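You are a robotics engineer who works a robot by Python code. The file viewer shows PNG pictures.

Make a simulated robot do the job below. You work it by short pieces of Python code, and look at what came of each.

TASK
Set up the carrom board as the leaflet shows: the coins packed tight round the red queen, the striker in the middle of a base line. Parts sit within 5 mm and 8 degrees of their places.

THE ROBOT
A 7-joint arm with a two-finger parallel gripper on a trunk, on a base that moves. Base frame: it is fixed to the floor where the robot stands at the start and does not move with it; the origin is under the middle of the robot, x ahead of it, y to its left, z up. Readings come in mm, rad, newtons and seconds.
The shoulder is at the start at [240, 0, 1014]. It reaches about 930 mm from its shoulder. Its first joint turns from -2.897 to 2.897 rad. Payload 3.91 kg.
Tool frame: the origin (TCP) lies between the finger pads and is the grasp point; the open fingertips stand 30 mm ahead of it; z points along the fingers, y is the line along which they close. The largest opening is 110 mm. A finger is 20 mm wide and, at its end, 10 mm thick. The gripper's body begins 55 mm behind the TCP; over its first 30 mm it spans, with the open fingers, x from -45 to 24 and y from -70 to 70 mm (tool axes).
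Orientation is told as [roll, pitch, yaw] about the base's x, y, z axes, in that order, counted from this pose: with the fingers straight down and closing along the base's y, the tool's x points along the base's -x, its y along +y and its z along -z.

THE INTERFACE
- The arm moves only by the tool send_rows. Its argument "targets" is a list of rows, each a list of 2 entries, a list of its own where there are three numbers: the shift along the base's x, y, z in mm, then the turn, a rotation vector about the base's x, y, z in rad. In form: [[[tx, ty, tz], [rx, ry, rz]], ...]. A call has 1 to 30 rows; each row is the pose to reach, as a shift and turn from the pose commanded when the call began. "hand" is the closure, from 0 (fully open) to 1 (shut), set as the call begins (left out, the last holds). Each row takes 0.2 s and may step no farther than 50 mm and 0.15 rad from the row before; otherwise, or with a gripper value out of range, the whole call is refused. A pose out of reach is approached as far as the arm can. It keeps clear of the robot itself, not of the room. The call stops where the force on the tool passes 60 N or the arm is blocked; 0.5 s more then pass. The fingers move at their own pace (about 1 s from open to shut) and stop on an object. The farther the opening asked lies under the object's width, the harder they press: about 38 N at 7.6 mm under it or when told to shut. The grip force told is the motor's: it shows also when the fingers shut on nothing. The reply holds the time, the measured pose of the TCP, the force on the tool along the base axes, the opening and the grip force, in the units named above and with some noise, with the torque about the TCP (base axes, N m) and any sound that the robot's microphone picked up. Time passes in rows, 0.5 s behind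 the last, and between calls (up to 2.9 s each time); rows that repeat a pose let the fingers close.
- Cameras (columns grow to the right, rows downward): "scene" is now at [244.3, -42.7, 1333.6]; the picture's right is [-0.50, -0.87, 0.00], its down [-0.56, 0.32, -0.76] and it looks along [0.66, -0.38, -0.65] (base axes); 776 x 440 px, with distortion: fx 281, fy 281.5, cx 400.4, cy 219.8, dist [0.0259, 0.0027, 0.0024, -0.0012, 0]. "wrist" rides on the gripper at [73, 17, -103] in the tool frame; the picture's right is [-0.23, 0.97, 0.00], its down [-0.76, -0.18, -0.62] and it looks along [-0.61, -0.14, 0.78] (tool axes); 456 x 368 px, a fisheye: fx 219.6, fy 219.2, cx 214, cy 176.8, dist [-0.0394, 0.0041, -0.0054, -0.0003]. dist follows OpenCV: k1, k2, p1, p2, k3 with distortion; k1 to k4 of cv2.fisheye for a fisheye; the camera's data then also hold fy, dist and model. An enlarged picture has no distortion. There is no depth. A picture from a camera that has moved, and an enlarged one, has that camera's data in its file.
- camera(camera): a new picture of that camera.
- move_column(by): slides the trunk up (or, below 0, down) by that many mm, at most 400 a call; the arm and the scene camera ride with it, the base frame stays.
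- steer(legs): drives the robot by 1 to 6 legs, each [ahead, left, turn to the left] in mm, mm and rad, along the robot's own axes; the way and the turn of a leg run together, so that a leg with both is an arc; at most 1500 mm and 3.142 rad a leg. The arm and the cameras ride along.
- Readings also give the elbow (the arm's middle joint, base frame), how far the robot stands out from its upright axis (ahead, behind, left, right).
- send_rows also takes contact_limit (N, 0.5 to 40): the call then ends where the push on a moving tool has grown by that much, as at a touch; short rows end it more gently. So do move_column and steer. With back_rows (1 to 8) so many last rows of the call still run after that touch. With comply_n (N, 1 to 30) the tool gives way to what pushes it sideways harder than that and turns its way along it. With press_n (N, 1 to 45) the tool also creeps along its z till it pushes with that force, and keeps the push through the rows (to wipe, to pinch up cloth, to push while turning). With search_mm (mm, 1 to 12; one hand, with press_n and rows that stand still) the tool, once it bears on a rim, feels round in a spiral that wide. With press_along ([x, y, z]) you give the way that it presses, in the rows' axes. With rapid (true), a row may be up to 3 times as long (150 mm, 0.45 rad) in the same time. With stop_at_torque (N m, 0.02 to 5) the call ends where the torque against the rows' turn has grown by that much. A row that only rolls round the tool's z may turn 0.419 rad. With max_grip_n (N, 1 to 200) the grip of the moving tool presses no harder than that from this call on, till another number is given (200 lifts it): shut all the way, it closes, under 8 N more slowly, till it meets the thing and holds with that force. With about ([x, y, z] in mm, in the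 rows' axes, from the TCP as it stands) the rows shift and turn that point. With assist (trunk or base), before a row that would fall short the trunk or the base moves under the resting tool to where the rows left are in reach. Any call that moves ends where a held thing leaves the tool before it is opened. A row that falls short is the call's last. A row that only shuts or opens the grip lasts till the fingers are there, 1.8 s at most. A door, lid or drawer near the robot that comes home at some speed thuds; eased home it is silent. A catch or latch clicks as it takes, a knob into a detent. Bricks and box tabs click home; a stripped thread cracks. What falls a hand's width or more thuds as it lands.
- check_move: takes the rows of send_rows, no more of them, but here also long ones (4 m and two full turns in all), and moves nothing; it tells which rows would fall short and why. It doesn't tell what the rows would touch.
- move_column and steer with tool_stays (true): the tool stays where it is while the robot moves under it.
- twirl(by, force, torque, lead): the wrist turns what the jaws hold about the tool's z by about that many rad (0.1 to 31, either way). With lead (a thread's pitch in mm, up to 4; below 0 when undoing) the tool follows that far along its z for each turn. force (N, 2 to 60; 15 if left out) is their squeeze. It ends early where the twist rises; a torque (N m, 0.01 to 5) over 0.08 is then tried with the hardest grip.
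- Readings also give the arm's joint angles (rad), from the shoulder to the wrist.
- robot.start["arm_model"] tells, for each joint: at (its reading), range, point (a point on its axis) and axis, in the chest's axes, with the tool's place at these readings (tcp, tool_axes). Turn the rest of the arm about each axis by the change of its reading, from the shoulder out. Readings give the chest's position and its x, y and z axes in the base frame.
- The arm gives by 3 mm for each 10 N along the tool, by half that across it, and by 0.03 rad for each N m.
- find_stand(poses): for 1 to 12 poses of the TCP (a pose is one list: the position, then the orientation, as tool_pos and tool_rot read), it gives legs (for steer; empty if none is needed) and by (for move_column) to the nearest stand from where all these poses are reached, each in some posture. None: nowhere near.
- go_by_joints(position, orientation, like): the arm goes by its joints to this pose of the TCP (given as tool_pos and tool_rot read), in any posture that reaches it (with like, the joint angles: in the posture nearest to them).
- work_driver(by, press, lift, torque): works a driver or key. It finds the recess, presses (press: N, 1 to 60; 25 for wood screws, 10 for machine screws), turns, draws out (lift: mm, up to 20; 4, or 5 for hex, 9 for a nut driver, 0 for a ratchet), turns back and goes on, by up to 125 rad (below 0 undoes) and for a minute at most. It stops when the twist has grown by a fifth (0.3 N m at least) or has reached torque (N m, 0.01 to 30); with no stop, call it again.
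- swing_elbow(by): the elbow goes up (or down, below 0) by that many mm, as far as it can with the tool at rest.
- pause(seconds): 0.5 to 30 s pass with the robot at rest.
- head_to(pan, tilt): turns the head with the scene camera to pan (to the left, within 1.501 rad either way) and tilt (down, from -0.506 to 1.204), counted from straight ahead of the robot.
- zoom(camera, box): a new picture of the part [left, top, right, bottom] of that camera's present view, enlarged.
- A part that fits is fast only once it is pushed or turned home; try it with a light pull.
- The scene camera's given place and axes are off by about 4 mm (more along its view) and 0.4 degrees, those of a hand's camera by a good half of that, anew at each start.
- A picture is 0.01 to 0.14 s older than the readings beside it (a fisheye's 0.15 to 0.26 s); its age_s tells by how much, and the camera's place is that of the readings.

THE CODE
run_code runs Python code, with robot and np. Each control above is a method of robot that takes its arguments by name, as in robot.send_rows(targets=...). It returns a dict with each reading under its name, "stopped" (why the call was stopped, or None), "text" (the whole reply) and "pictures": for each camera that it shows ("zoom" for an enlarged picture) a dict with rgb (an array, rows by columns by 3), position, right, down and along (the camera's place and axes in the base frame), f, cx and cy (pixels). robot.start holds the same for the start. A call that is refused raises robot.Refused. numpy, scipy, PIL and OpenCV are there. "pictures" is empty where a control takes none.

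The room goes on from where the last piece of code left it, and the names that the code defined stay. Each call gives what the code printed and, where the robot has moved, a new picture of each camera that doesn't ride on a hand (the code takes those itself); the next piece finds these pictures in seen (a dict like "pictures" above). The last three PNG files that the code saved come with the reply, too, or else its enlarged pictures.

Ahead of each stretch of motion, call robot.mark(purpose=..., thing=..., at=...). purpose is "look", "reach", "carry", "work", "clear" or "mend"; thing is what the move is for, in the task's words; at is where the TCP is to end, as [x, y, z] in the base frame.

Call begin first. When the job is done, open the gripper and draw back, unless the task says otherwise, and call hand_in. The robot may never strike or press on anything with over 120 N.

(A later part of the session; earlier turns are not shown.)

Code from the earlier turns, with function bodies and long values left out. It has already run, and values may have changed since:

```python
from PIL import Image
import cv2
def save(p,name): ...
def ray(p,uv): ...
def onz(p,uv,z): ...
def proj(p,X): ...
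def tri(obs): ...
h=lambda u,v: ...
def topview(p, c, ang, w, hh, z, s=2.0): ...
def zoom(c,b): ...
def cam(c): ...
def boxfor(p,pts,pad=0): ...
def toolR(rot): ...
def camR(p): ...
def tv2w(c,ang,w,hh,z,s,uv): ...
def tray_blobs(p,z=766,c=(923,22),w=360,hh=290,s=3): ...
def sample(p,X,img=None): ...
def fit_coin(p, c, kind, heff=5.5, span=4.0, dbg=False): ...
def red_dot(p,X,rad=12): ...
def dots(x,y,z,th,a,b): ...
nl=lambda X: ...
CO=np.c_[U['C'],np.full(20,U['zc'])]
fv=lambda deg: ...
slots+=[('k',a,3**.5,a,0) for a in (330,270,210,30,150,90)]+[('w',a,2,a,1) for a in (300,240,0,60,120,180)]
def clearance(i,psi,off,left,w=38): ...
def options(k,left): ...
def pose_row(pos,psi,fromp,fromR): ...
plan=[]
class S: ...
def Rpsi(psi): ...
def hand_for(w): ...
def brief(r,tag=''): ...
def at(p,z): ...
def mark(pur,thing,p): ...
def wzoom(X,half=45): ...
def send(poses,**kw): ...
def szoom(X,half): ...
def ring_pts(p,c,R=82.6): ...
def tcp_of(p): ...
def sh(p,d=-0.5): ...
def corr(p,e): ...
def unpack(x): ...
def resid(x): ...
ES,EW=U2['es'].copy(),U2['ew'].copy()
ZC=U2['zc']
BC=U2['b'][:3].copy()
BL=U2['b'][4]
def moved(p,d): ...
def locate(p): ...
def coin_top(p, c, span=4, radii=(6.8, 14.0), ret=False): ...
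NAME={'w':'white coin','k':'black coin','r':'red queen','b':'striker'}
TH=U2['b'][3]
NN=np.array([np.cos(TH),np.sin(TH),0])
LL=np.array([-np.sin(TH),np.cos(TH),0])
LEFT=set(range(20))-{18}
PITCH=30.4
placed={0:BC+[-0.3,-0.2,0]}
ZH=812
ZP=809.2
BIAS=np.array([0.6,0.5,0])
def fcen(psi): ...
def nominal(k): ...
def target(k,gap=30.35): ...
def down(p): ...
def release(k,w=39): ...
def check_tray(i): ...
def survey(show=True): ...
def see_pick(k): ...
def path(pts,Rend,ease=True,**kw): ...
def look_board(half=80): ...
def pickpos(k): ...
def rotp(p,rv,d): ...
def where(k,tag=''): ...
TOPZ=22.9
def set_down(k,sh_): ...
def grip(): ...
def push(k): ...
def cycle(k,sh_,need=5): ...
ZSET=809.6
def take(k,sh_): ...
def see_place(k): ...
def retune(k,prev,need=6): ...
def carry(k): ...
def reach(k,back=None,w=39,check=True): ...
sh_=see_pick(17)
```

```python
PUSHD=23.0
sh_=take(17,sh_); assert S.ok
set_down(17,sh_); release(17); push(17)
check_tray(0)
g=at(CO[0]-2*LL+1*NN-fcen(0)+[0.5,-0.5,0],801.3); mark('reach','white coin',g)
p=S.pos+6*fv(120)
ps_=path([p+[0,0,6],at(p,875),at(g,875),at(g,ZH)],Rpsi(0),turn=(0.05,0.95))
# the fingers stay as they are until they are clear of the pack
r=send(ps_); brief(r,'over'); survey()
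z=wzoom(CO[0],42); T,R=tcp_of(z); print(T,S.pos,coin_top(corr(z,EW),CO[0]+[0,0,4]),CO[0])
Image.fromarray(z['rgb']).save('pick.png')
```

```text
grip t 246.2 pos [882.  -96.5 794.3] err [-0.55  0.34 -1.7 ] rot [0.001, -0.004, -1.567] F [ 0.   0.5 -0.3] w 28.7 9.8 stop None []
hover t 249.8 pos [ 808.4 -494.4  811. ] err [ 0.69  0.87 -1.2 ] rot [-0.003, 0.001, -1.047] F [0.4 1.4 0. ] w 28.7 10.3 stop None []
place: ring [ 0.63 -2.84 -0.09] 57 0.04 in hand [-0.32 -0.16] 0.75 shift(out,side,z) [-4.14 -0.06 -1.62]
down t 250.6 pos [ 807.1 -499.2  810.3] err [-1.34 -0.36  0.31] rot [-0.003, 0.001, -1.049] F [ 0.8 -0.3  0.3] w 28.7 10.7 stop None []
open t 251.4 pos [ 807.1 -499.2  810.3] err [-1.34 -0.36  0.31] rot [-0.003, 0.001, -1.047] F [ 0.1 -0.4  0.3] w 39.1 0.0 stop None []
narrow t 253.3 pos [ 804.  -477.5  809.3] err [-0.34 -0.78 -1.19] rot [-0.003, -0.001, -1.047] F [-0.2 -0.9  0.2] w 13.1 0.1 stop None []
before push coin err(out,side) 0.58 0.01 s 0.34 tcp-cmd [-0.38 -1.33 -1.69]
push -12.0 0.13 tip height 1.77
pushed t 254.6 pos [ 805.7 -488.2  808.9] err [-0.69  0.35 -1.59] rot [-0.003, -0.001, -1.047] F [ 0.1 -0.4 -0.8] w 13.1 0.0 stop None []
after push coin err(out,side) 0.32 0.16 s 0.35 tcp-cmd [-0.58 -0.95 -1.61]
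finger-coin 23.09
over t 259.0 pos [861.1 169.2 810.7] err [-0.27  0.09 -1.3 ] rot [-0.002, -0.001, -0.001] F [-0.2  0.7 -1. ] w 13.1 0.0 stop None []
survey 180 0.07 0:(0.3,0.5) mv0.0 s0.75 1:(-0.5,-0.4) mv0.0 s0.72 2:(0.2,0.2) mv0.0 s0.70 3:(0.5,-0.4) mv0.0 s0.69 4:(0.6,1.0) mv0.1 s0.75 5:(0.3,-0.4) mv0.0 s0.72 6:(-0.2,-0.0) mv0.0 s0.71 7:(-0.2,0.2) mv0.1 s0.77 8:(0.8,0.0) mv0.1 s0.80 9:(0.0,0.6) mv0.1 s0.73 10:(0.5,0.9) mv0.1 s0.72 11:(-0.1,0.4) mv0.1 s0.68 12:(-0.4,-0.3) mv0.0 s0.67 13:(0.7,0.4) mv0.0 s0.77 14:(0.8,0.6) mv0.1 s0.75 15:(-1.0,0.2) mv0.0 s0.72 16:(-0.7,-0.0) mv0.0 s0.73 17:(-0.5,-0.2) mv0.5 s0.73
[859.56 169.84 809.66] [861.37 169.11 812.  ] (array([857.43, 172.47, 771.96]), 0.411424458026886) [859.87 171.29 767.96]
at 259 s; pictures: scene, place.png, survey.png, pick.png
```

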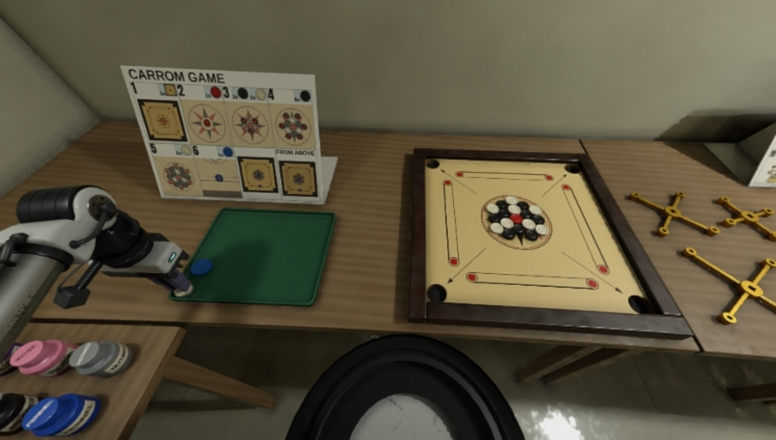

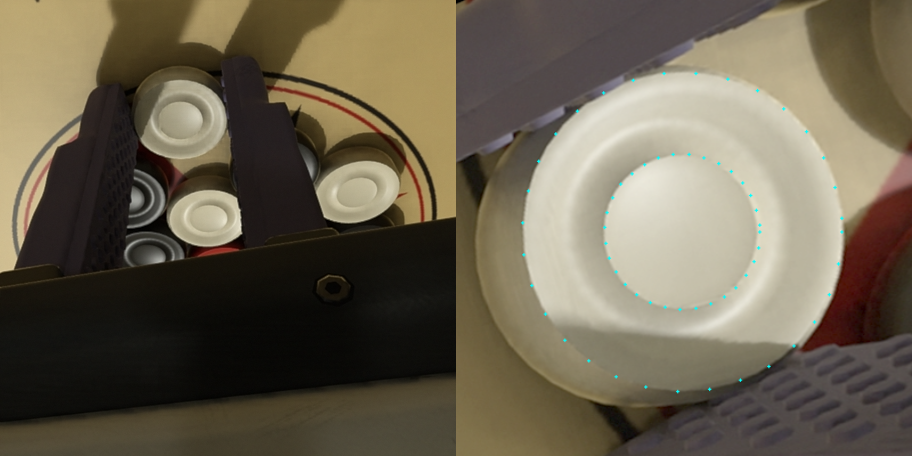

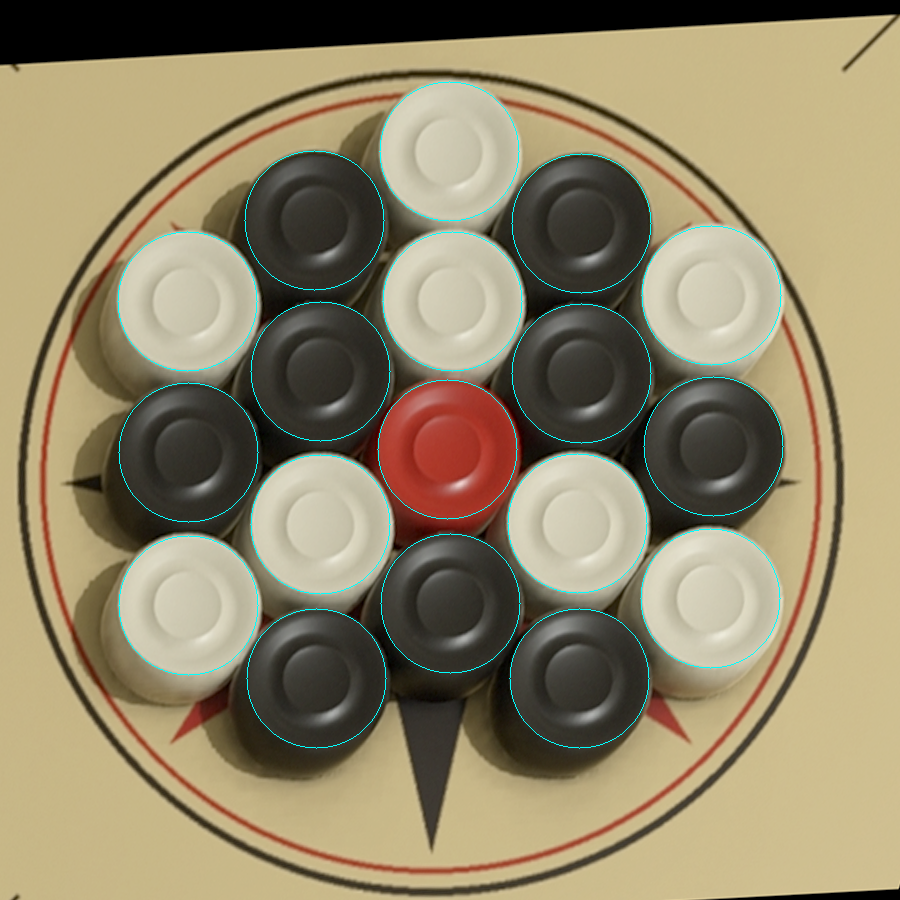

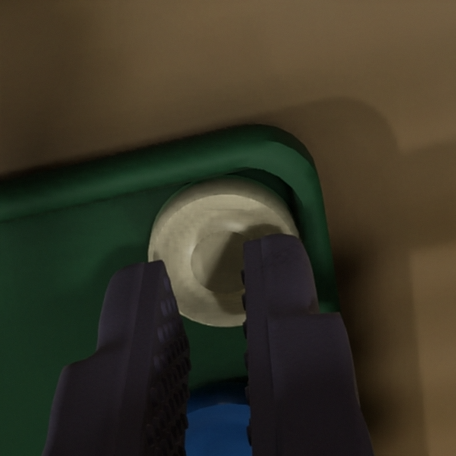

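```python
p=S.pos-1.5*NN+0.5*LL
mark('work','white coin',at(p+9*NN-34*LL,801.3))
r=send([(at(p,z),S.R) for z in (810,807,804.2,802.4,801.5,801.3)],hand=hand_for(2)); brief(r,'press')
Fz=r['contact_force'][2]
if 2<Fz<14 and r['grip_width']<5:
    a=S.pos.copy()
    r=send([(a+u*(9*NN-34*LL),S.R) for u in (.04,.14,.3,.5,.7,.86,.96,1)]); brief(r,'slid')
Image.fromarray(np.clip(wzoom(at(S.pos,ZC),55)['rgb']*1.5,0,255).astype(np.uint8)).save('pick.png')
Image.fromarray(np.clip(szoom(at(S.pos,ZC),50)['rgb']*1.5,0,255).astype(np.uint8)).save('a.png')
```

```text
press t 260.3 pos [859.9 169.3 801.9] err [-0.22 -0.78  0.6 ] rot [-0.002, -0.001, -0.001] F [-0.1 -0.7  2.3] w 0.0 29.3 stop None []
slid t 262.4 pos [855.4 134.7 802.4] err [-1.86 -0.33  1.1 ] rot [-0.001, -0.001, -0.001] F [0.6 0.4 2.7] w 0.0 29.4 stop None []
at 262 s; pictures: scene, pick.png, a.png
```

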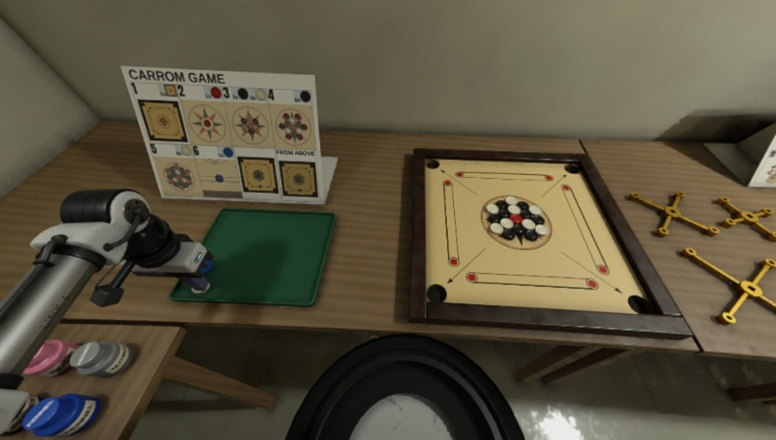

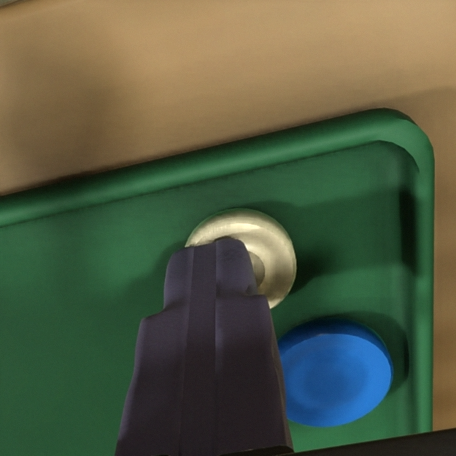

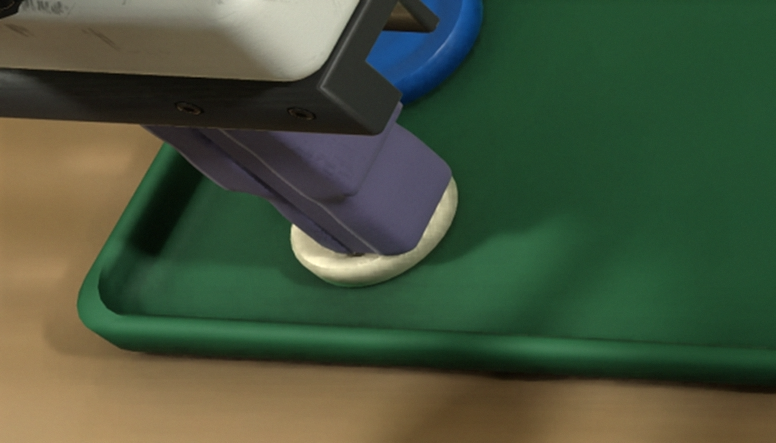

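```python
z=wzoom(at(S.pos,ZC),45); T,R=tcp_of(z); f_=fit_coin(corr(z,EW),at(T+6*LL,ZC),'w',span=6); print(f_,nl(f_[0]),nl(f_[0]-T))
CO[0]=f_[0]; plan.append((0,0,0,-4,0)); print('clearance',clearance(0,0,-4,LEFT,39))
assert clearance(0,0,-4,LEFT,39)>5
g=pickpos(18); mark('reach','white coin',g)
send([(at(S.pos,805),S.R)])
r=send([(at((S.pos+g)/2,807.5),S.R),(at(g,808),S.R),(at(g,807.5),S.R)],hand=hand_for(39)); brief(r)
sh_=see_pick(18)
```

```text
(array([858.26, 138.46, 767.96]), np.float64(15.046189983098644), np.float64(0.4583333333333333), np.float64(0.21251077989980213)) [762.81 417.01 767.96] [  1.81   5.4  -32.86]
clearance 12.610804434557508
 t 263.7 pos [855.6 139.1 808.1] err [-0.11 -0.73  0.6 ] rot [-0.002, -0.001, -0.001] F [ 0.1 -0.8 -0.5] w 38.8 0.1 stop None []
pick 0 shift [ 0.62  2.02 -0.  ] [14.07  0.59  0.2 ]
at 264 s; pictures: scene, pick.png
```

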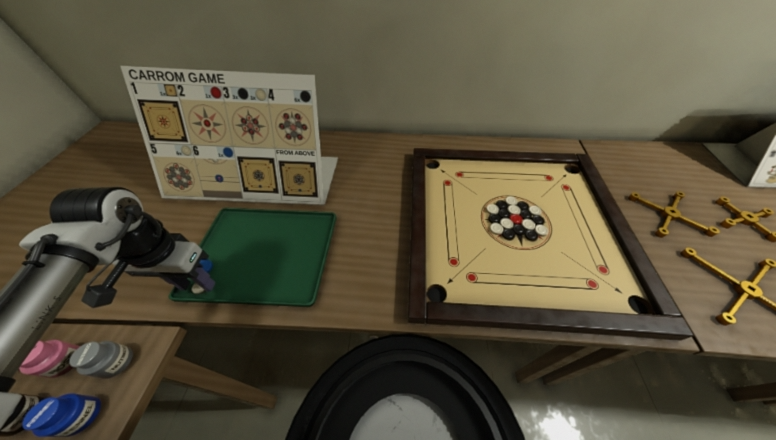

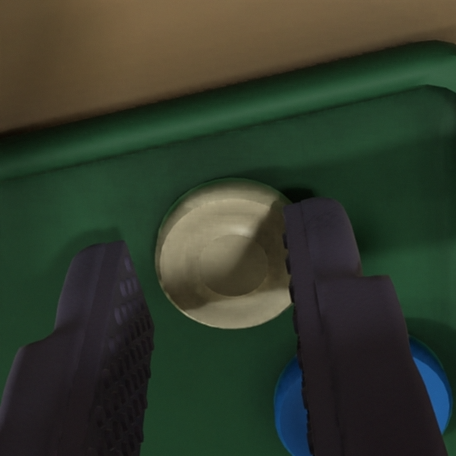

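```python
z=wzoom(CO[0],36); T,R=tcp_of(z); X,sc=coin_top(corr(z,EW),CO[0]+[0,0,4]); sh_=(X-4*fv(0)-T-fcen(0))*[1,1,0]; print(sh_,sc); assert sc>0.45 and np.linalg.norm(sh_)<3.5
sh_=take(18,sh_); assert S.ok
set_down(18,sh_); release(18); push(18)
slots.append(('b',180,BL/PITCH,180,0)); plan.append((19,-90,-60,0,0))
p=corr(szoom(CO[19],50),ES); print([b for b in tray_blobs(p,z=ZC)],CO[19],nl(CO[19]))
bb=[b for b in tray_blobs(p,z=ZC) if b[0]=='b']; assert np.linalg.norm(bb[0][1]-CO[19])<3
reach(19,fv(180),w=50,check=False); survey()
z=wzoom(CO[19],45); T,R=tcp_of(z)
im=topview(corr(z,EW),CO[19],TH,70,70,ZC+4,10); im=np.clip(255*(im/255)**0.6,0,255).astype(np.uint8); cv2.circle(im,(350,350),190,(0,255,255),1); Image.fromarray(im).save('pick.png')
print(nl(T+fcen(-90)-CO[19]),fit_coin(corr(z,EW),CO[19],'b'))
```

```text
[-0.52  3.03 -0.  ] 0.5114423036575317
grip t 266.1 pos [854.8 142.4 794.1] err [-0.52  0.3  -1.9 ] rot [-0.002, -0.001, -0.001] F [-0.2  0.3  0.4] w 28.8 9.5 stop None []
hover t 270.8 pos [ 747.6 -543.9  811.4] err [-0.83  0.93 -0.8 ] rot [-0.002, -0.001, -0.001] F [ 0.9  0.6 -0.1] w 29.0 10.2 stop None []
place: ring [0.14 0.23 1.42] 59 0.03 in hand [ 0.2 -0.2] 0.66 shift(out,side,z) [-5.14  0.13 -3.53]
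down t 271.7 pos [ 752.4 -546.8  808. ] err [-0.36 -0.3  -1.23] rot [-0.002, -0.001, -0.001] F [ 1.6 -0.4  0.6] w 29.0 10.3 stop None []
open t 272.5 pos [ 752.3 -546.8  808. ] err [-0.46 -0.3  -1.23] rot [-0.002, -0.001, -0.001] F [ 0.4 -0.5  0.4] w 38.6 0.0 stop None []
narrow t 274.3 pos [ 729.9 -539.2  809.5] err [-1.65 -0.21 -0.23] rot [-0.002, -0.001, -0.001] F [ 0.7  0.6 -0.5] w 13.0 0.0 stop None []
before push coin err(out,side) -0.1 0.6 s 0.33 tcp-cmd [-0.87 -0.86 -1.41]
push -11.99 -0.55 tip height 1.27
pushed t 275.6 pos [ 742.9 -542.5  808.7] err [-0.14 -0.03 -1.03] rot [-0.002, -0.001, -0.001] F [-0.7 -0.3  0.1] w 13.0 0.1 stop None []
after push coin err(out,side) 0.7 -0.3 s 0.34 tcp-cmd [-1.57 -0.4  -1.38]
finger-coin 23.11
[('b', array([907.06, 145.54, 767.96]), 38.60322062174479, 40.828514099121094, np.float64(0.1285155952750289))] [905.98 144.54 767.96] [805.77 438.67 767.96]
over t 280.3 pos [905.8 141.4 811.6] err [-1.22 -1.91 -0.4 ] rot [0.002, 0.0, -1.573] F [-0.4 -0.1  0.2] w 49.8 0.0 stop None []
survey 180 0.07 0:(0.3,0.5) mv0.0 s0.74 1:(-0.5,-0.4) mv0.0 s0.71 2:(0.2,0.2) mv0.0 s0.70 3:(0.4,-0.3) mv0.1 s0.69 4:(0.6,1.0) mv0.0 s0.75 5:(0.3,-0.4) mv0.0 s0.71 6:(-0.2,-0.0) mv0.0 s0.72 7:(-0.1,0.2) mv0.1 s0.76 8:(0.9,0.0) mv0.1 s0.80 9:(0.0,0.7) mv0.1 s0.73 10:(0.4,0.9) mv0.1 s0.72 11:(-0.2,0.3) mv0.1 s0.67 12:(-0.3,-0.3) mv0.1 s0.67 13:(0.7,0.4) mv0.0 s0.77 14:(0.8,0.6) mv0.0 s0.76 15:(-1.0,0.2) mv0.0 s0.72 16:(-0.7,-0.0) mv0.0 s0.73 17:(-0.5,-0.2) mv0.0 s0.72 18:(-0.3,0.5) mv0.5 s0.76
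[-0.57 -1.64 42.1 ] (array([904.25, 143.88, 767.96]), np.float64(18.674627249832266), np.float64(0.8645833333333334), np.float64(0.2001869382782264))
at 280 s; pictures: scene, place.png, survey.png, pick.png
```

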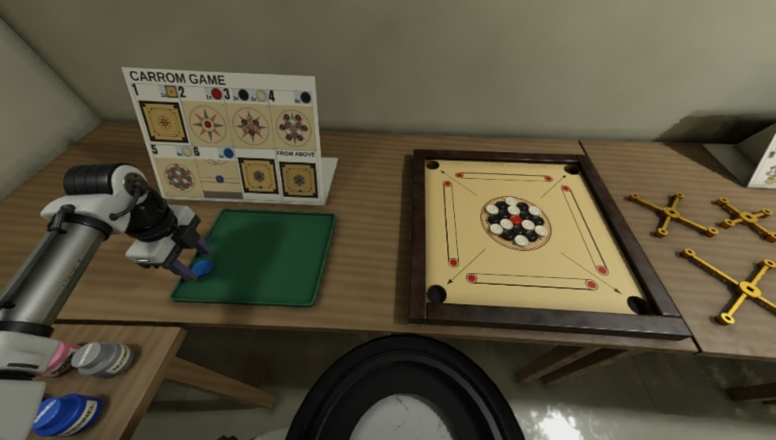

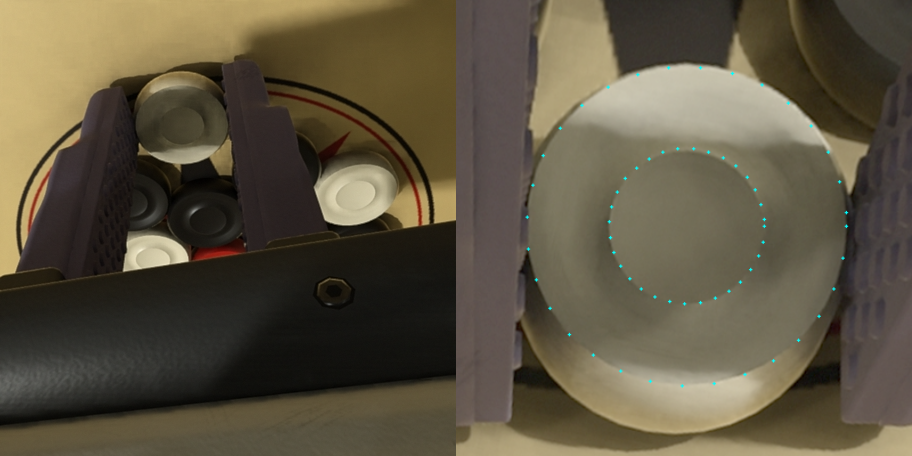

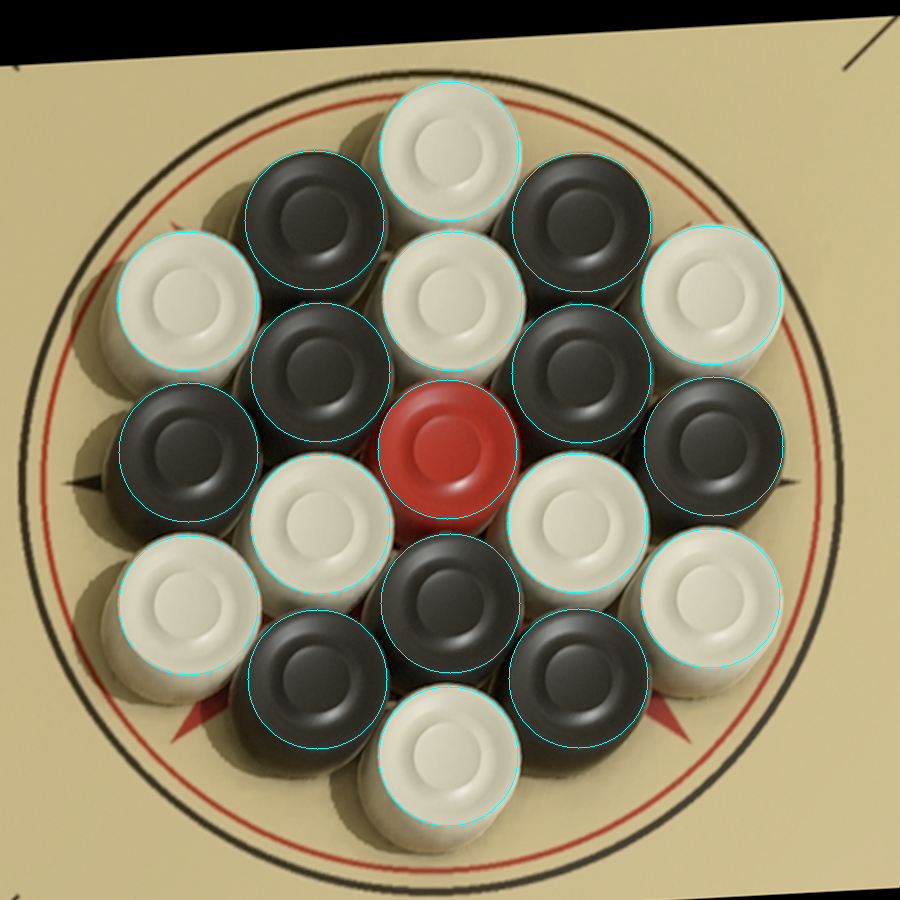

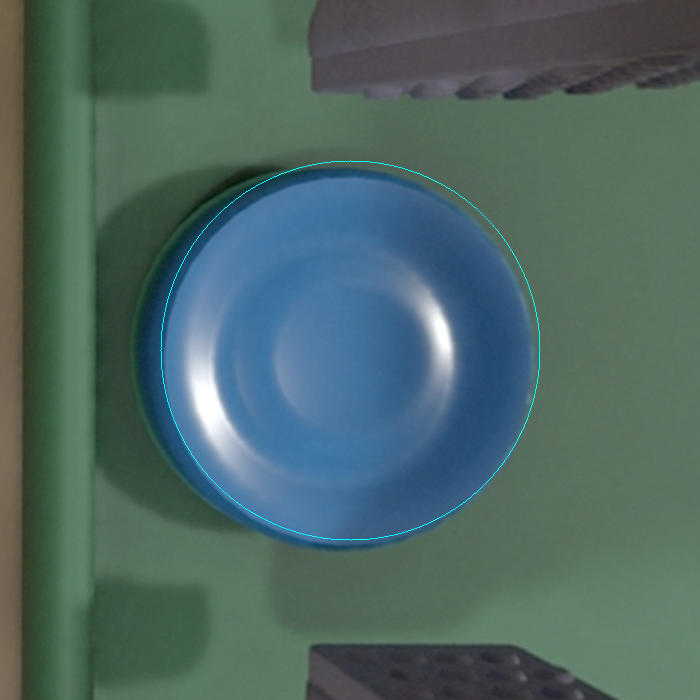

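```python
pl,d,n,sd=locate(corr(szoom(BC-60*NN,175),ES))
D=[red_dot(pl,BC-BL*NN+s_*123.4*LL,10)[0] for s_ in (1,-1)]; ST=(D[0]+D[1])/2; print(nl(D[0]-BC),nl(D[1]-BC),nl(ST-BC))
f_=fit_coin(corr(z,EW),CO[19],'b'); sh_=(f_[0]-T-fcen(-90))*[1,1,0]; print(sh_)
down(S.pos+0.75*sh_); r=grip(); assert 34<r['grip_width']<42 and r['finger_force']>5
e=ST-fcen(-60)+[0.8,1.0,0]; mark('carry','striker',at(e,ZSET))
r=send(path([at(S.pos-10*LL,875),at(e,875),at(e,ZSET+4)],Rpsi(-60),vend=3,turn=(0.05,0.9))); brief(r,'hover')
for it in range(2): wS=cam('wrist')
pl,d,n,sd=locate(corr(wS,EW)); T,R=tcp_of(wS); print(d,n,sd,nl(T+d+fcen(-60)-ST))
zS=wzoom(ST,45); T2,_=tcp_of(zS); pz=moved(corr(zS,EW),d+T-T2)
im=topview(pz,ST,TH,80,80,T[2]+d[2]-TOPZ+4,10); im=np.clip(255*(im/255)**0.7,0,255).astype(np.uint8); cv2.circle(im,(400,400),192,(0,255,255),1)
im2=topview(pz,ST,TH,80,80,BC[2],10); cv2.line(im2,(0,400),(800,400),(0,255,255),1)
Image.fromarray(np.hstack([im,im2])).save('a.png')
```

```text
[-158.79  123.44    0.  ] [-158.81 -123.41    0.  ] [-158.8     0.02    0.  ]
[-0.64  0.69 -0.  ]
grip t 283.0 pos [905.2 142.  795.4] err [-1.34 -1.83 -0.6 ] rot [0.002, 0.0, -1.573] F [0.  0.1 0.2] w 37.8 10.7 stop None []
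hover t 287.5 pos [ 671.7 -517.8  812.9] err [-0.7   0.44 -0.7 ] rot [-0.004, 0.001, -1.045] F [-0.5  0.6 -0.2] w 37.8 11.2 stop None []
[ 0.15 -2.91  1.72] 69 0.1058669677720956 [ 0.84 -1.08 35.62]
at 288 s; pictures: scene, a.png
```

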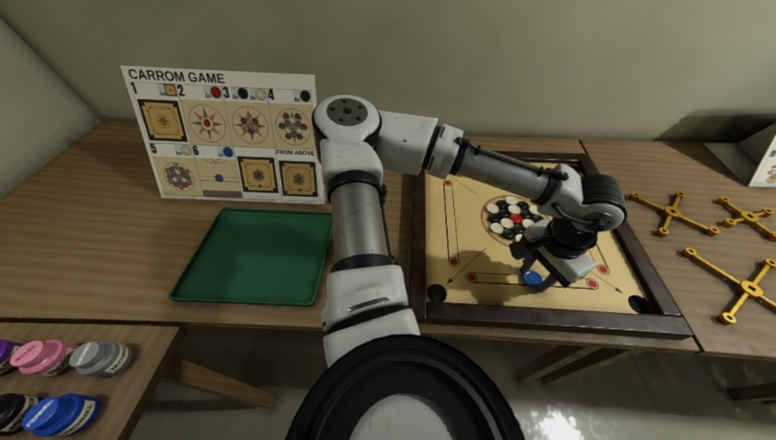

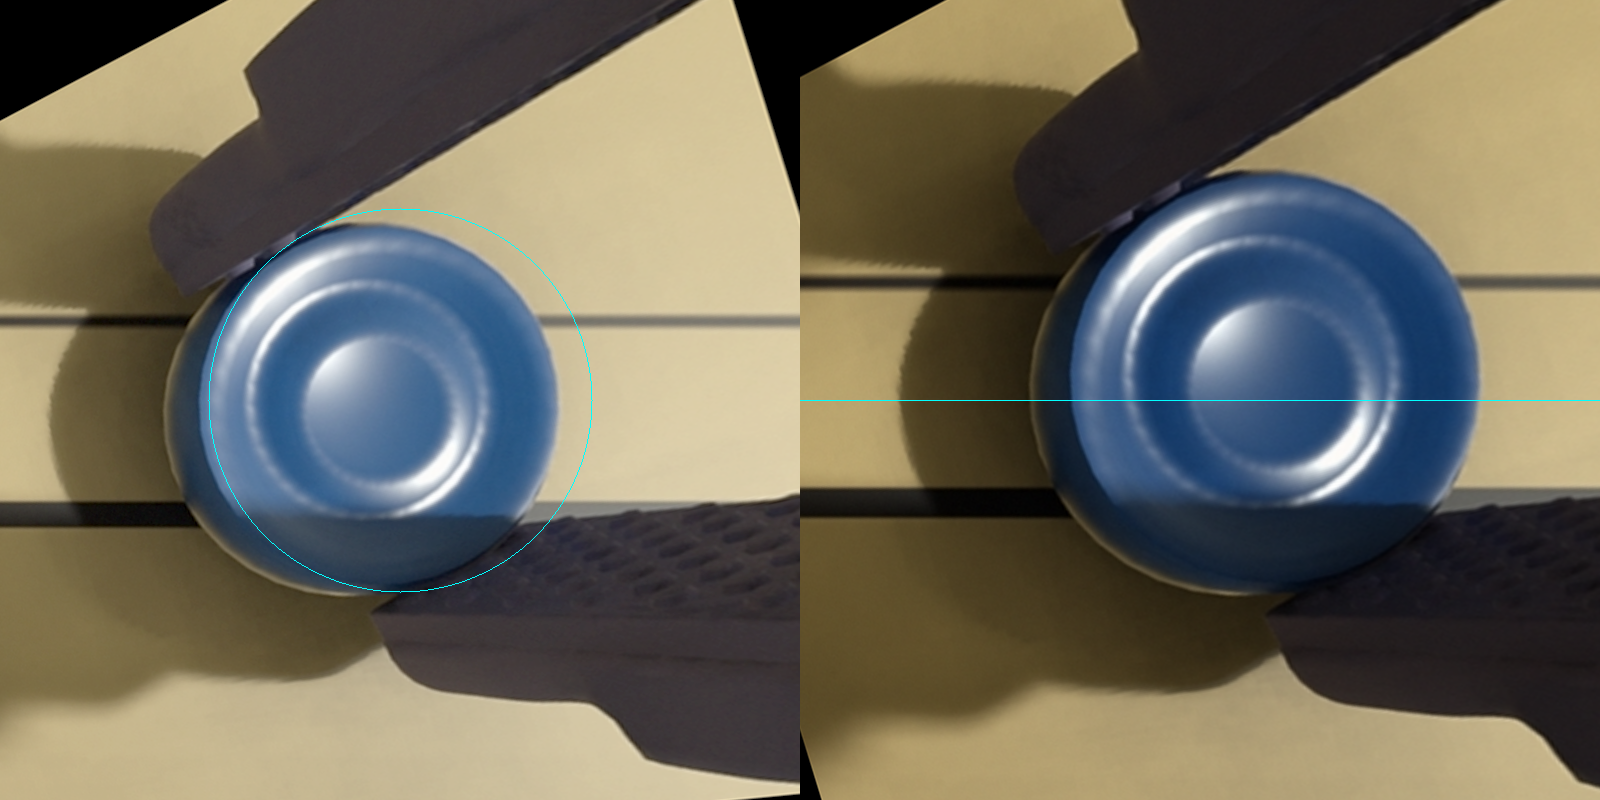

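```python
a=S.pos.copy(); sh_=-0.5*NN+0.5*LL+[0,0,-4.4]; mark('carry','striker',a+sh_)
r=send([(a+sh_*u,S.R) for u in (.45,.85,1)]); brief(r,'down')
home=at(760*NN+60*LL,960); mark('clear','striker',home)
r=send([(S.pos,S.R)],hand=hand_for(52)); brief(r,'open'); assert r['grip_width']>46
r=send(path([at(S.pos,890),home],Rpsi(-30),ease=False,turn=(0.15,1))); brief(r,'clear')
survey()
pl,d,n,sd=locate(corr(szoom(BC-60*NN,175),ES))
D=[red_dot(pl,BC-BL*NN+s_*123.4*LL,10)[0] for s_ in (1,-1)]; ST=(D[0]+D[1])/2; print(nl(ST-BC))
ps_=moved(corr(szoom(ST,50),ES),d)
for b in tray_blobs(ps_,z=BC[2]+4,c=ST,w=90,hh=90,s=6):
    if b[0]=='b': print('striker',nl(b[1]-ST),b[2:])
P=np.array([placed[k] for k in range(19)]); dd=np.linalg.norm(P[:,None]-P[None],axis=-1); nb=dd[(dd>1)&(dd<40)]; print('neighbour spacing',nb.min(),nb.mean(),nb.max())
Image.fromarray(zoom('scene',[400,140,700,340])['rgb']).save('a.png')
Image.fromarray(szoom(BC-45*NN,140)['rgb']).save('b.png')
```

```text
down t 288.4 pos [ 670.6 -518.1  809.6] err [-1.5 -0.5  0.4] rot [-0.002, -0.001, -1.045] F [0.8 0.1 1.7] w 37.8 10.9 stop None []
open t 289.2 pos [ 671.9 -516.1  808. ] err [-0.2  1.5 -1.2] rot [-0.001, -0.002, -1.045] F [-0.4  0.  -0.8] w 51.9 0.1 stop None []
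clear t 292.3 pos [ 735.  -199.2  958.1] err [-1.44 -2.07 -1.9 ] rot [-0.003, -0.002, -0.529] F [-0.1  0.4 -0.4] w 51.9 0.1 stop None []
survey 180 0.08 0:(0.3,0.5) mv0.0 s0.76 1:(-0.5,-0.4) mv0.0 s0.72 2:(0.2,0.2) mv0.0 s0.70 3:(0.5,-0.4) mv0.1 s0.69 4:(0.6,1.1) mv0.1 s0.75 5:(0.3,-0.4) mv0.0 s0.71 6:(-0.2,-0.0) mv0.0 s0.72 7:(-0.1,0.2) mv0.0 s0.76 8:(0.9,0.0) mv0.0 s0.80 9:(0.0,0.6) mv0.1 s0.73 10:(0.5,0.9) mv0.1 s0.73 11:(-0.2,0.3) mv0.0 s0.71 12:(-0.4,-0.3) mv0.1 s0.66 13:(0.7,0.4) mv0.0 s0.77 14:(0.7,0.6) mv0.1 s0.75 15:(-1.0,0.2) mv0.0 s0.72 16:(-0.7,-0.0) mv0.0 s0.73 17:(-0.5,-0.2) mv0.0 s0.73 18:(-0.3,0.6) mv0.1 s0.76
[-158.8     0.02    0.  ]
numpy/_core/fromnumeric.py:3860: RuntimeWarning: Mean of empty slice.
  return _methods._mean(a, axis=axis, dtype=dtype,
numpy/_core/_methods.py:136: RuntimeWarning: invalid value encountered in divide
  ret = um.true_divide(
striker [ 0.01 -0.44  4.  ] (37.57063547770182, 39.076395670572914, np.float64(0.11033180820299397))
neighbour spacing 29.568460850508803 30.340005992433806 32.0265615999458
at 292 s; pictures: scene, survey.png, a.png, b.png
```

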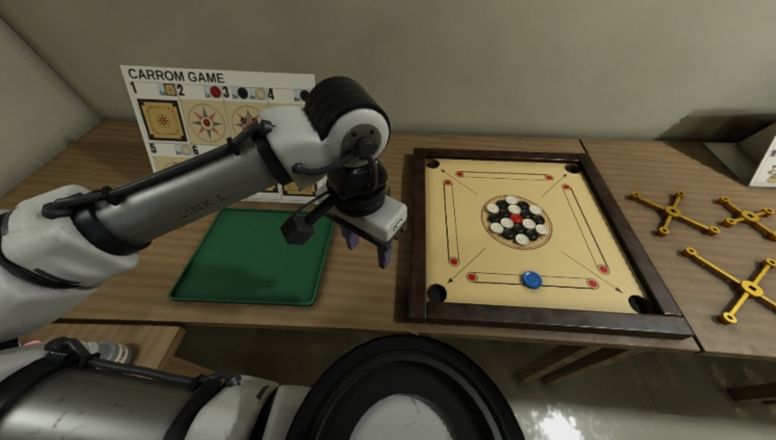

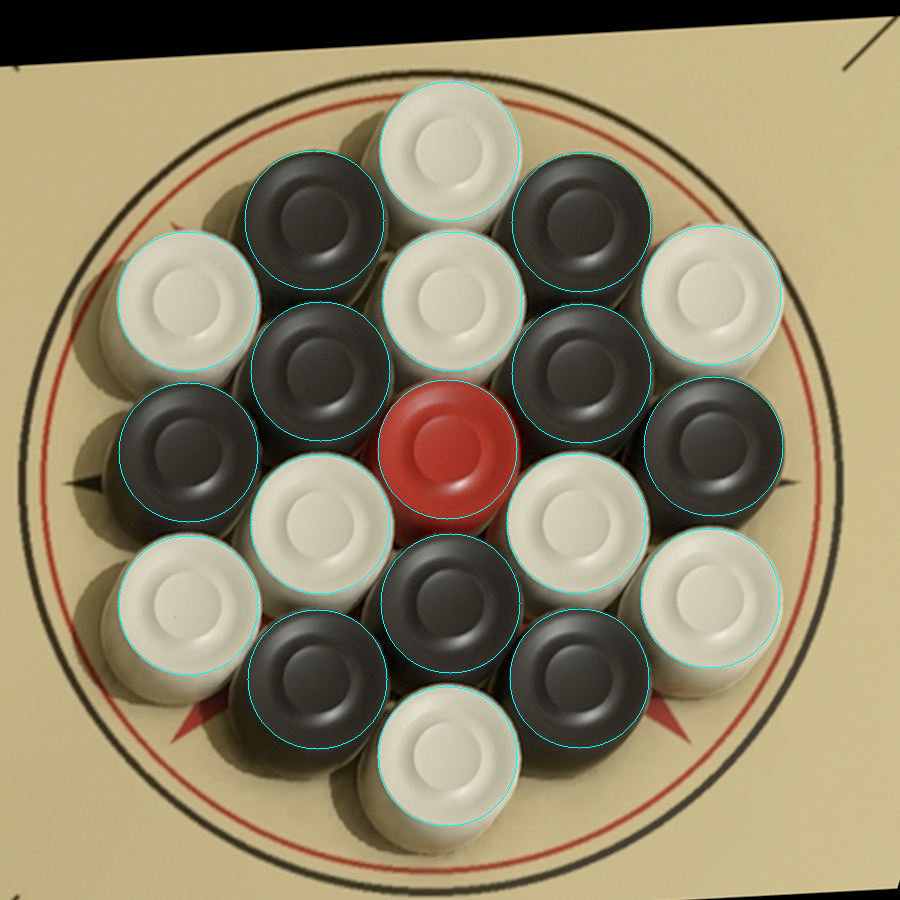

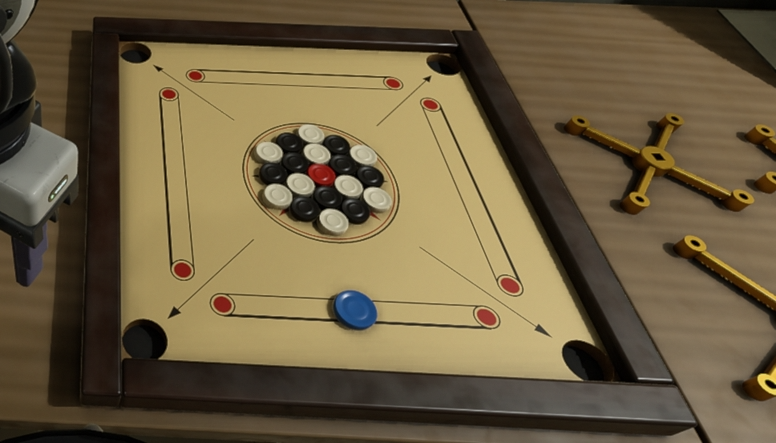

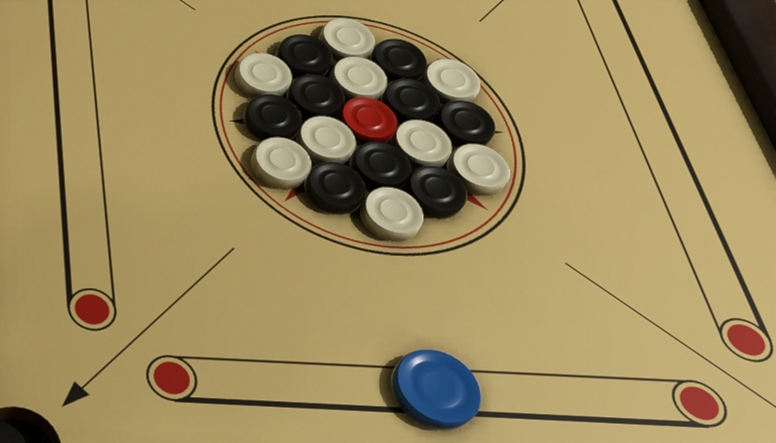

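Request:
hand_in()

```text
Handed in.
```

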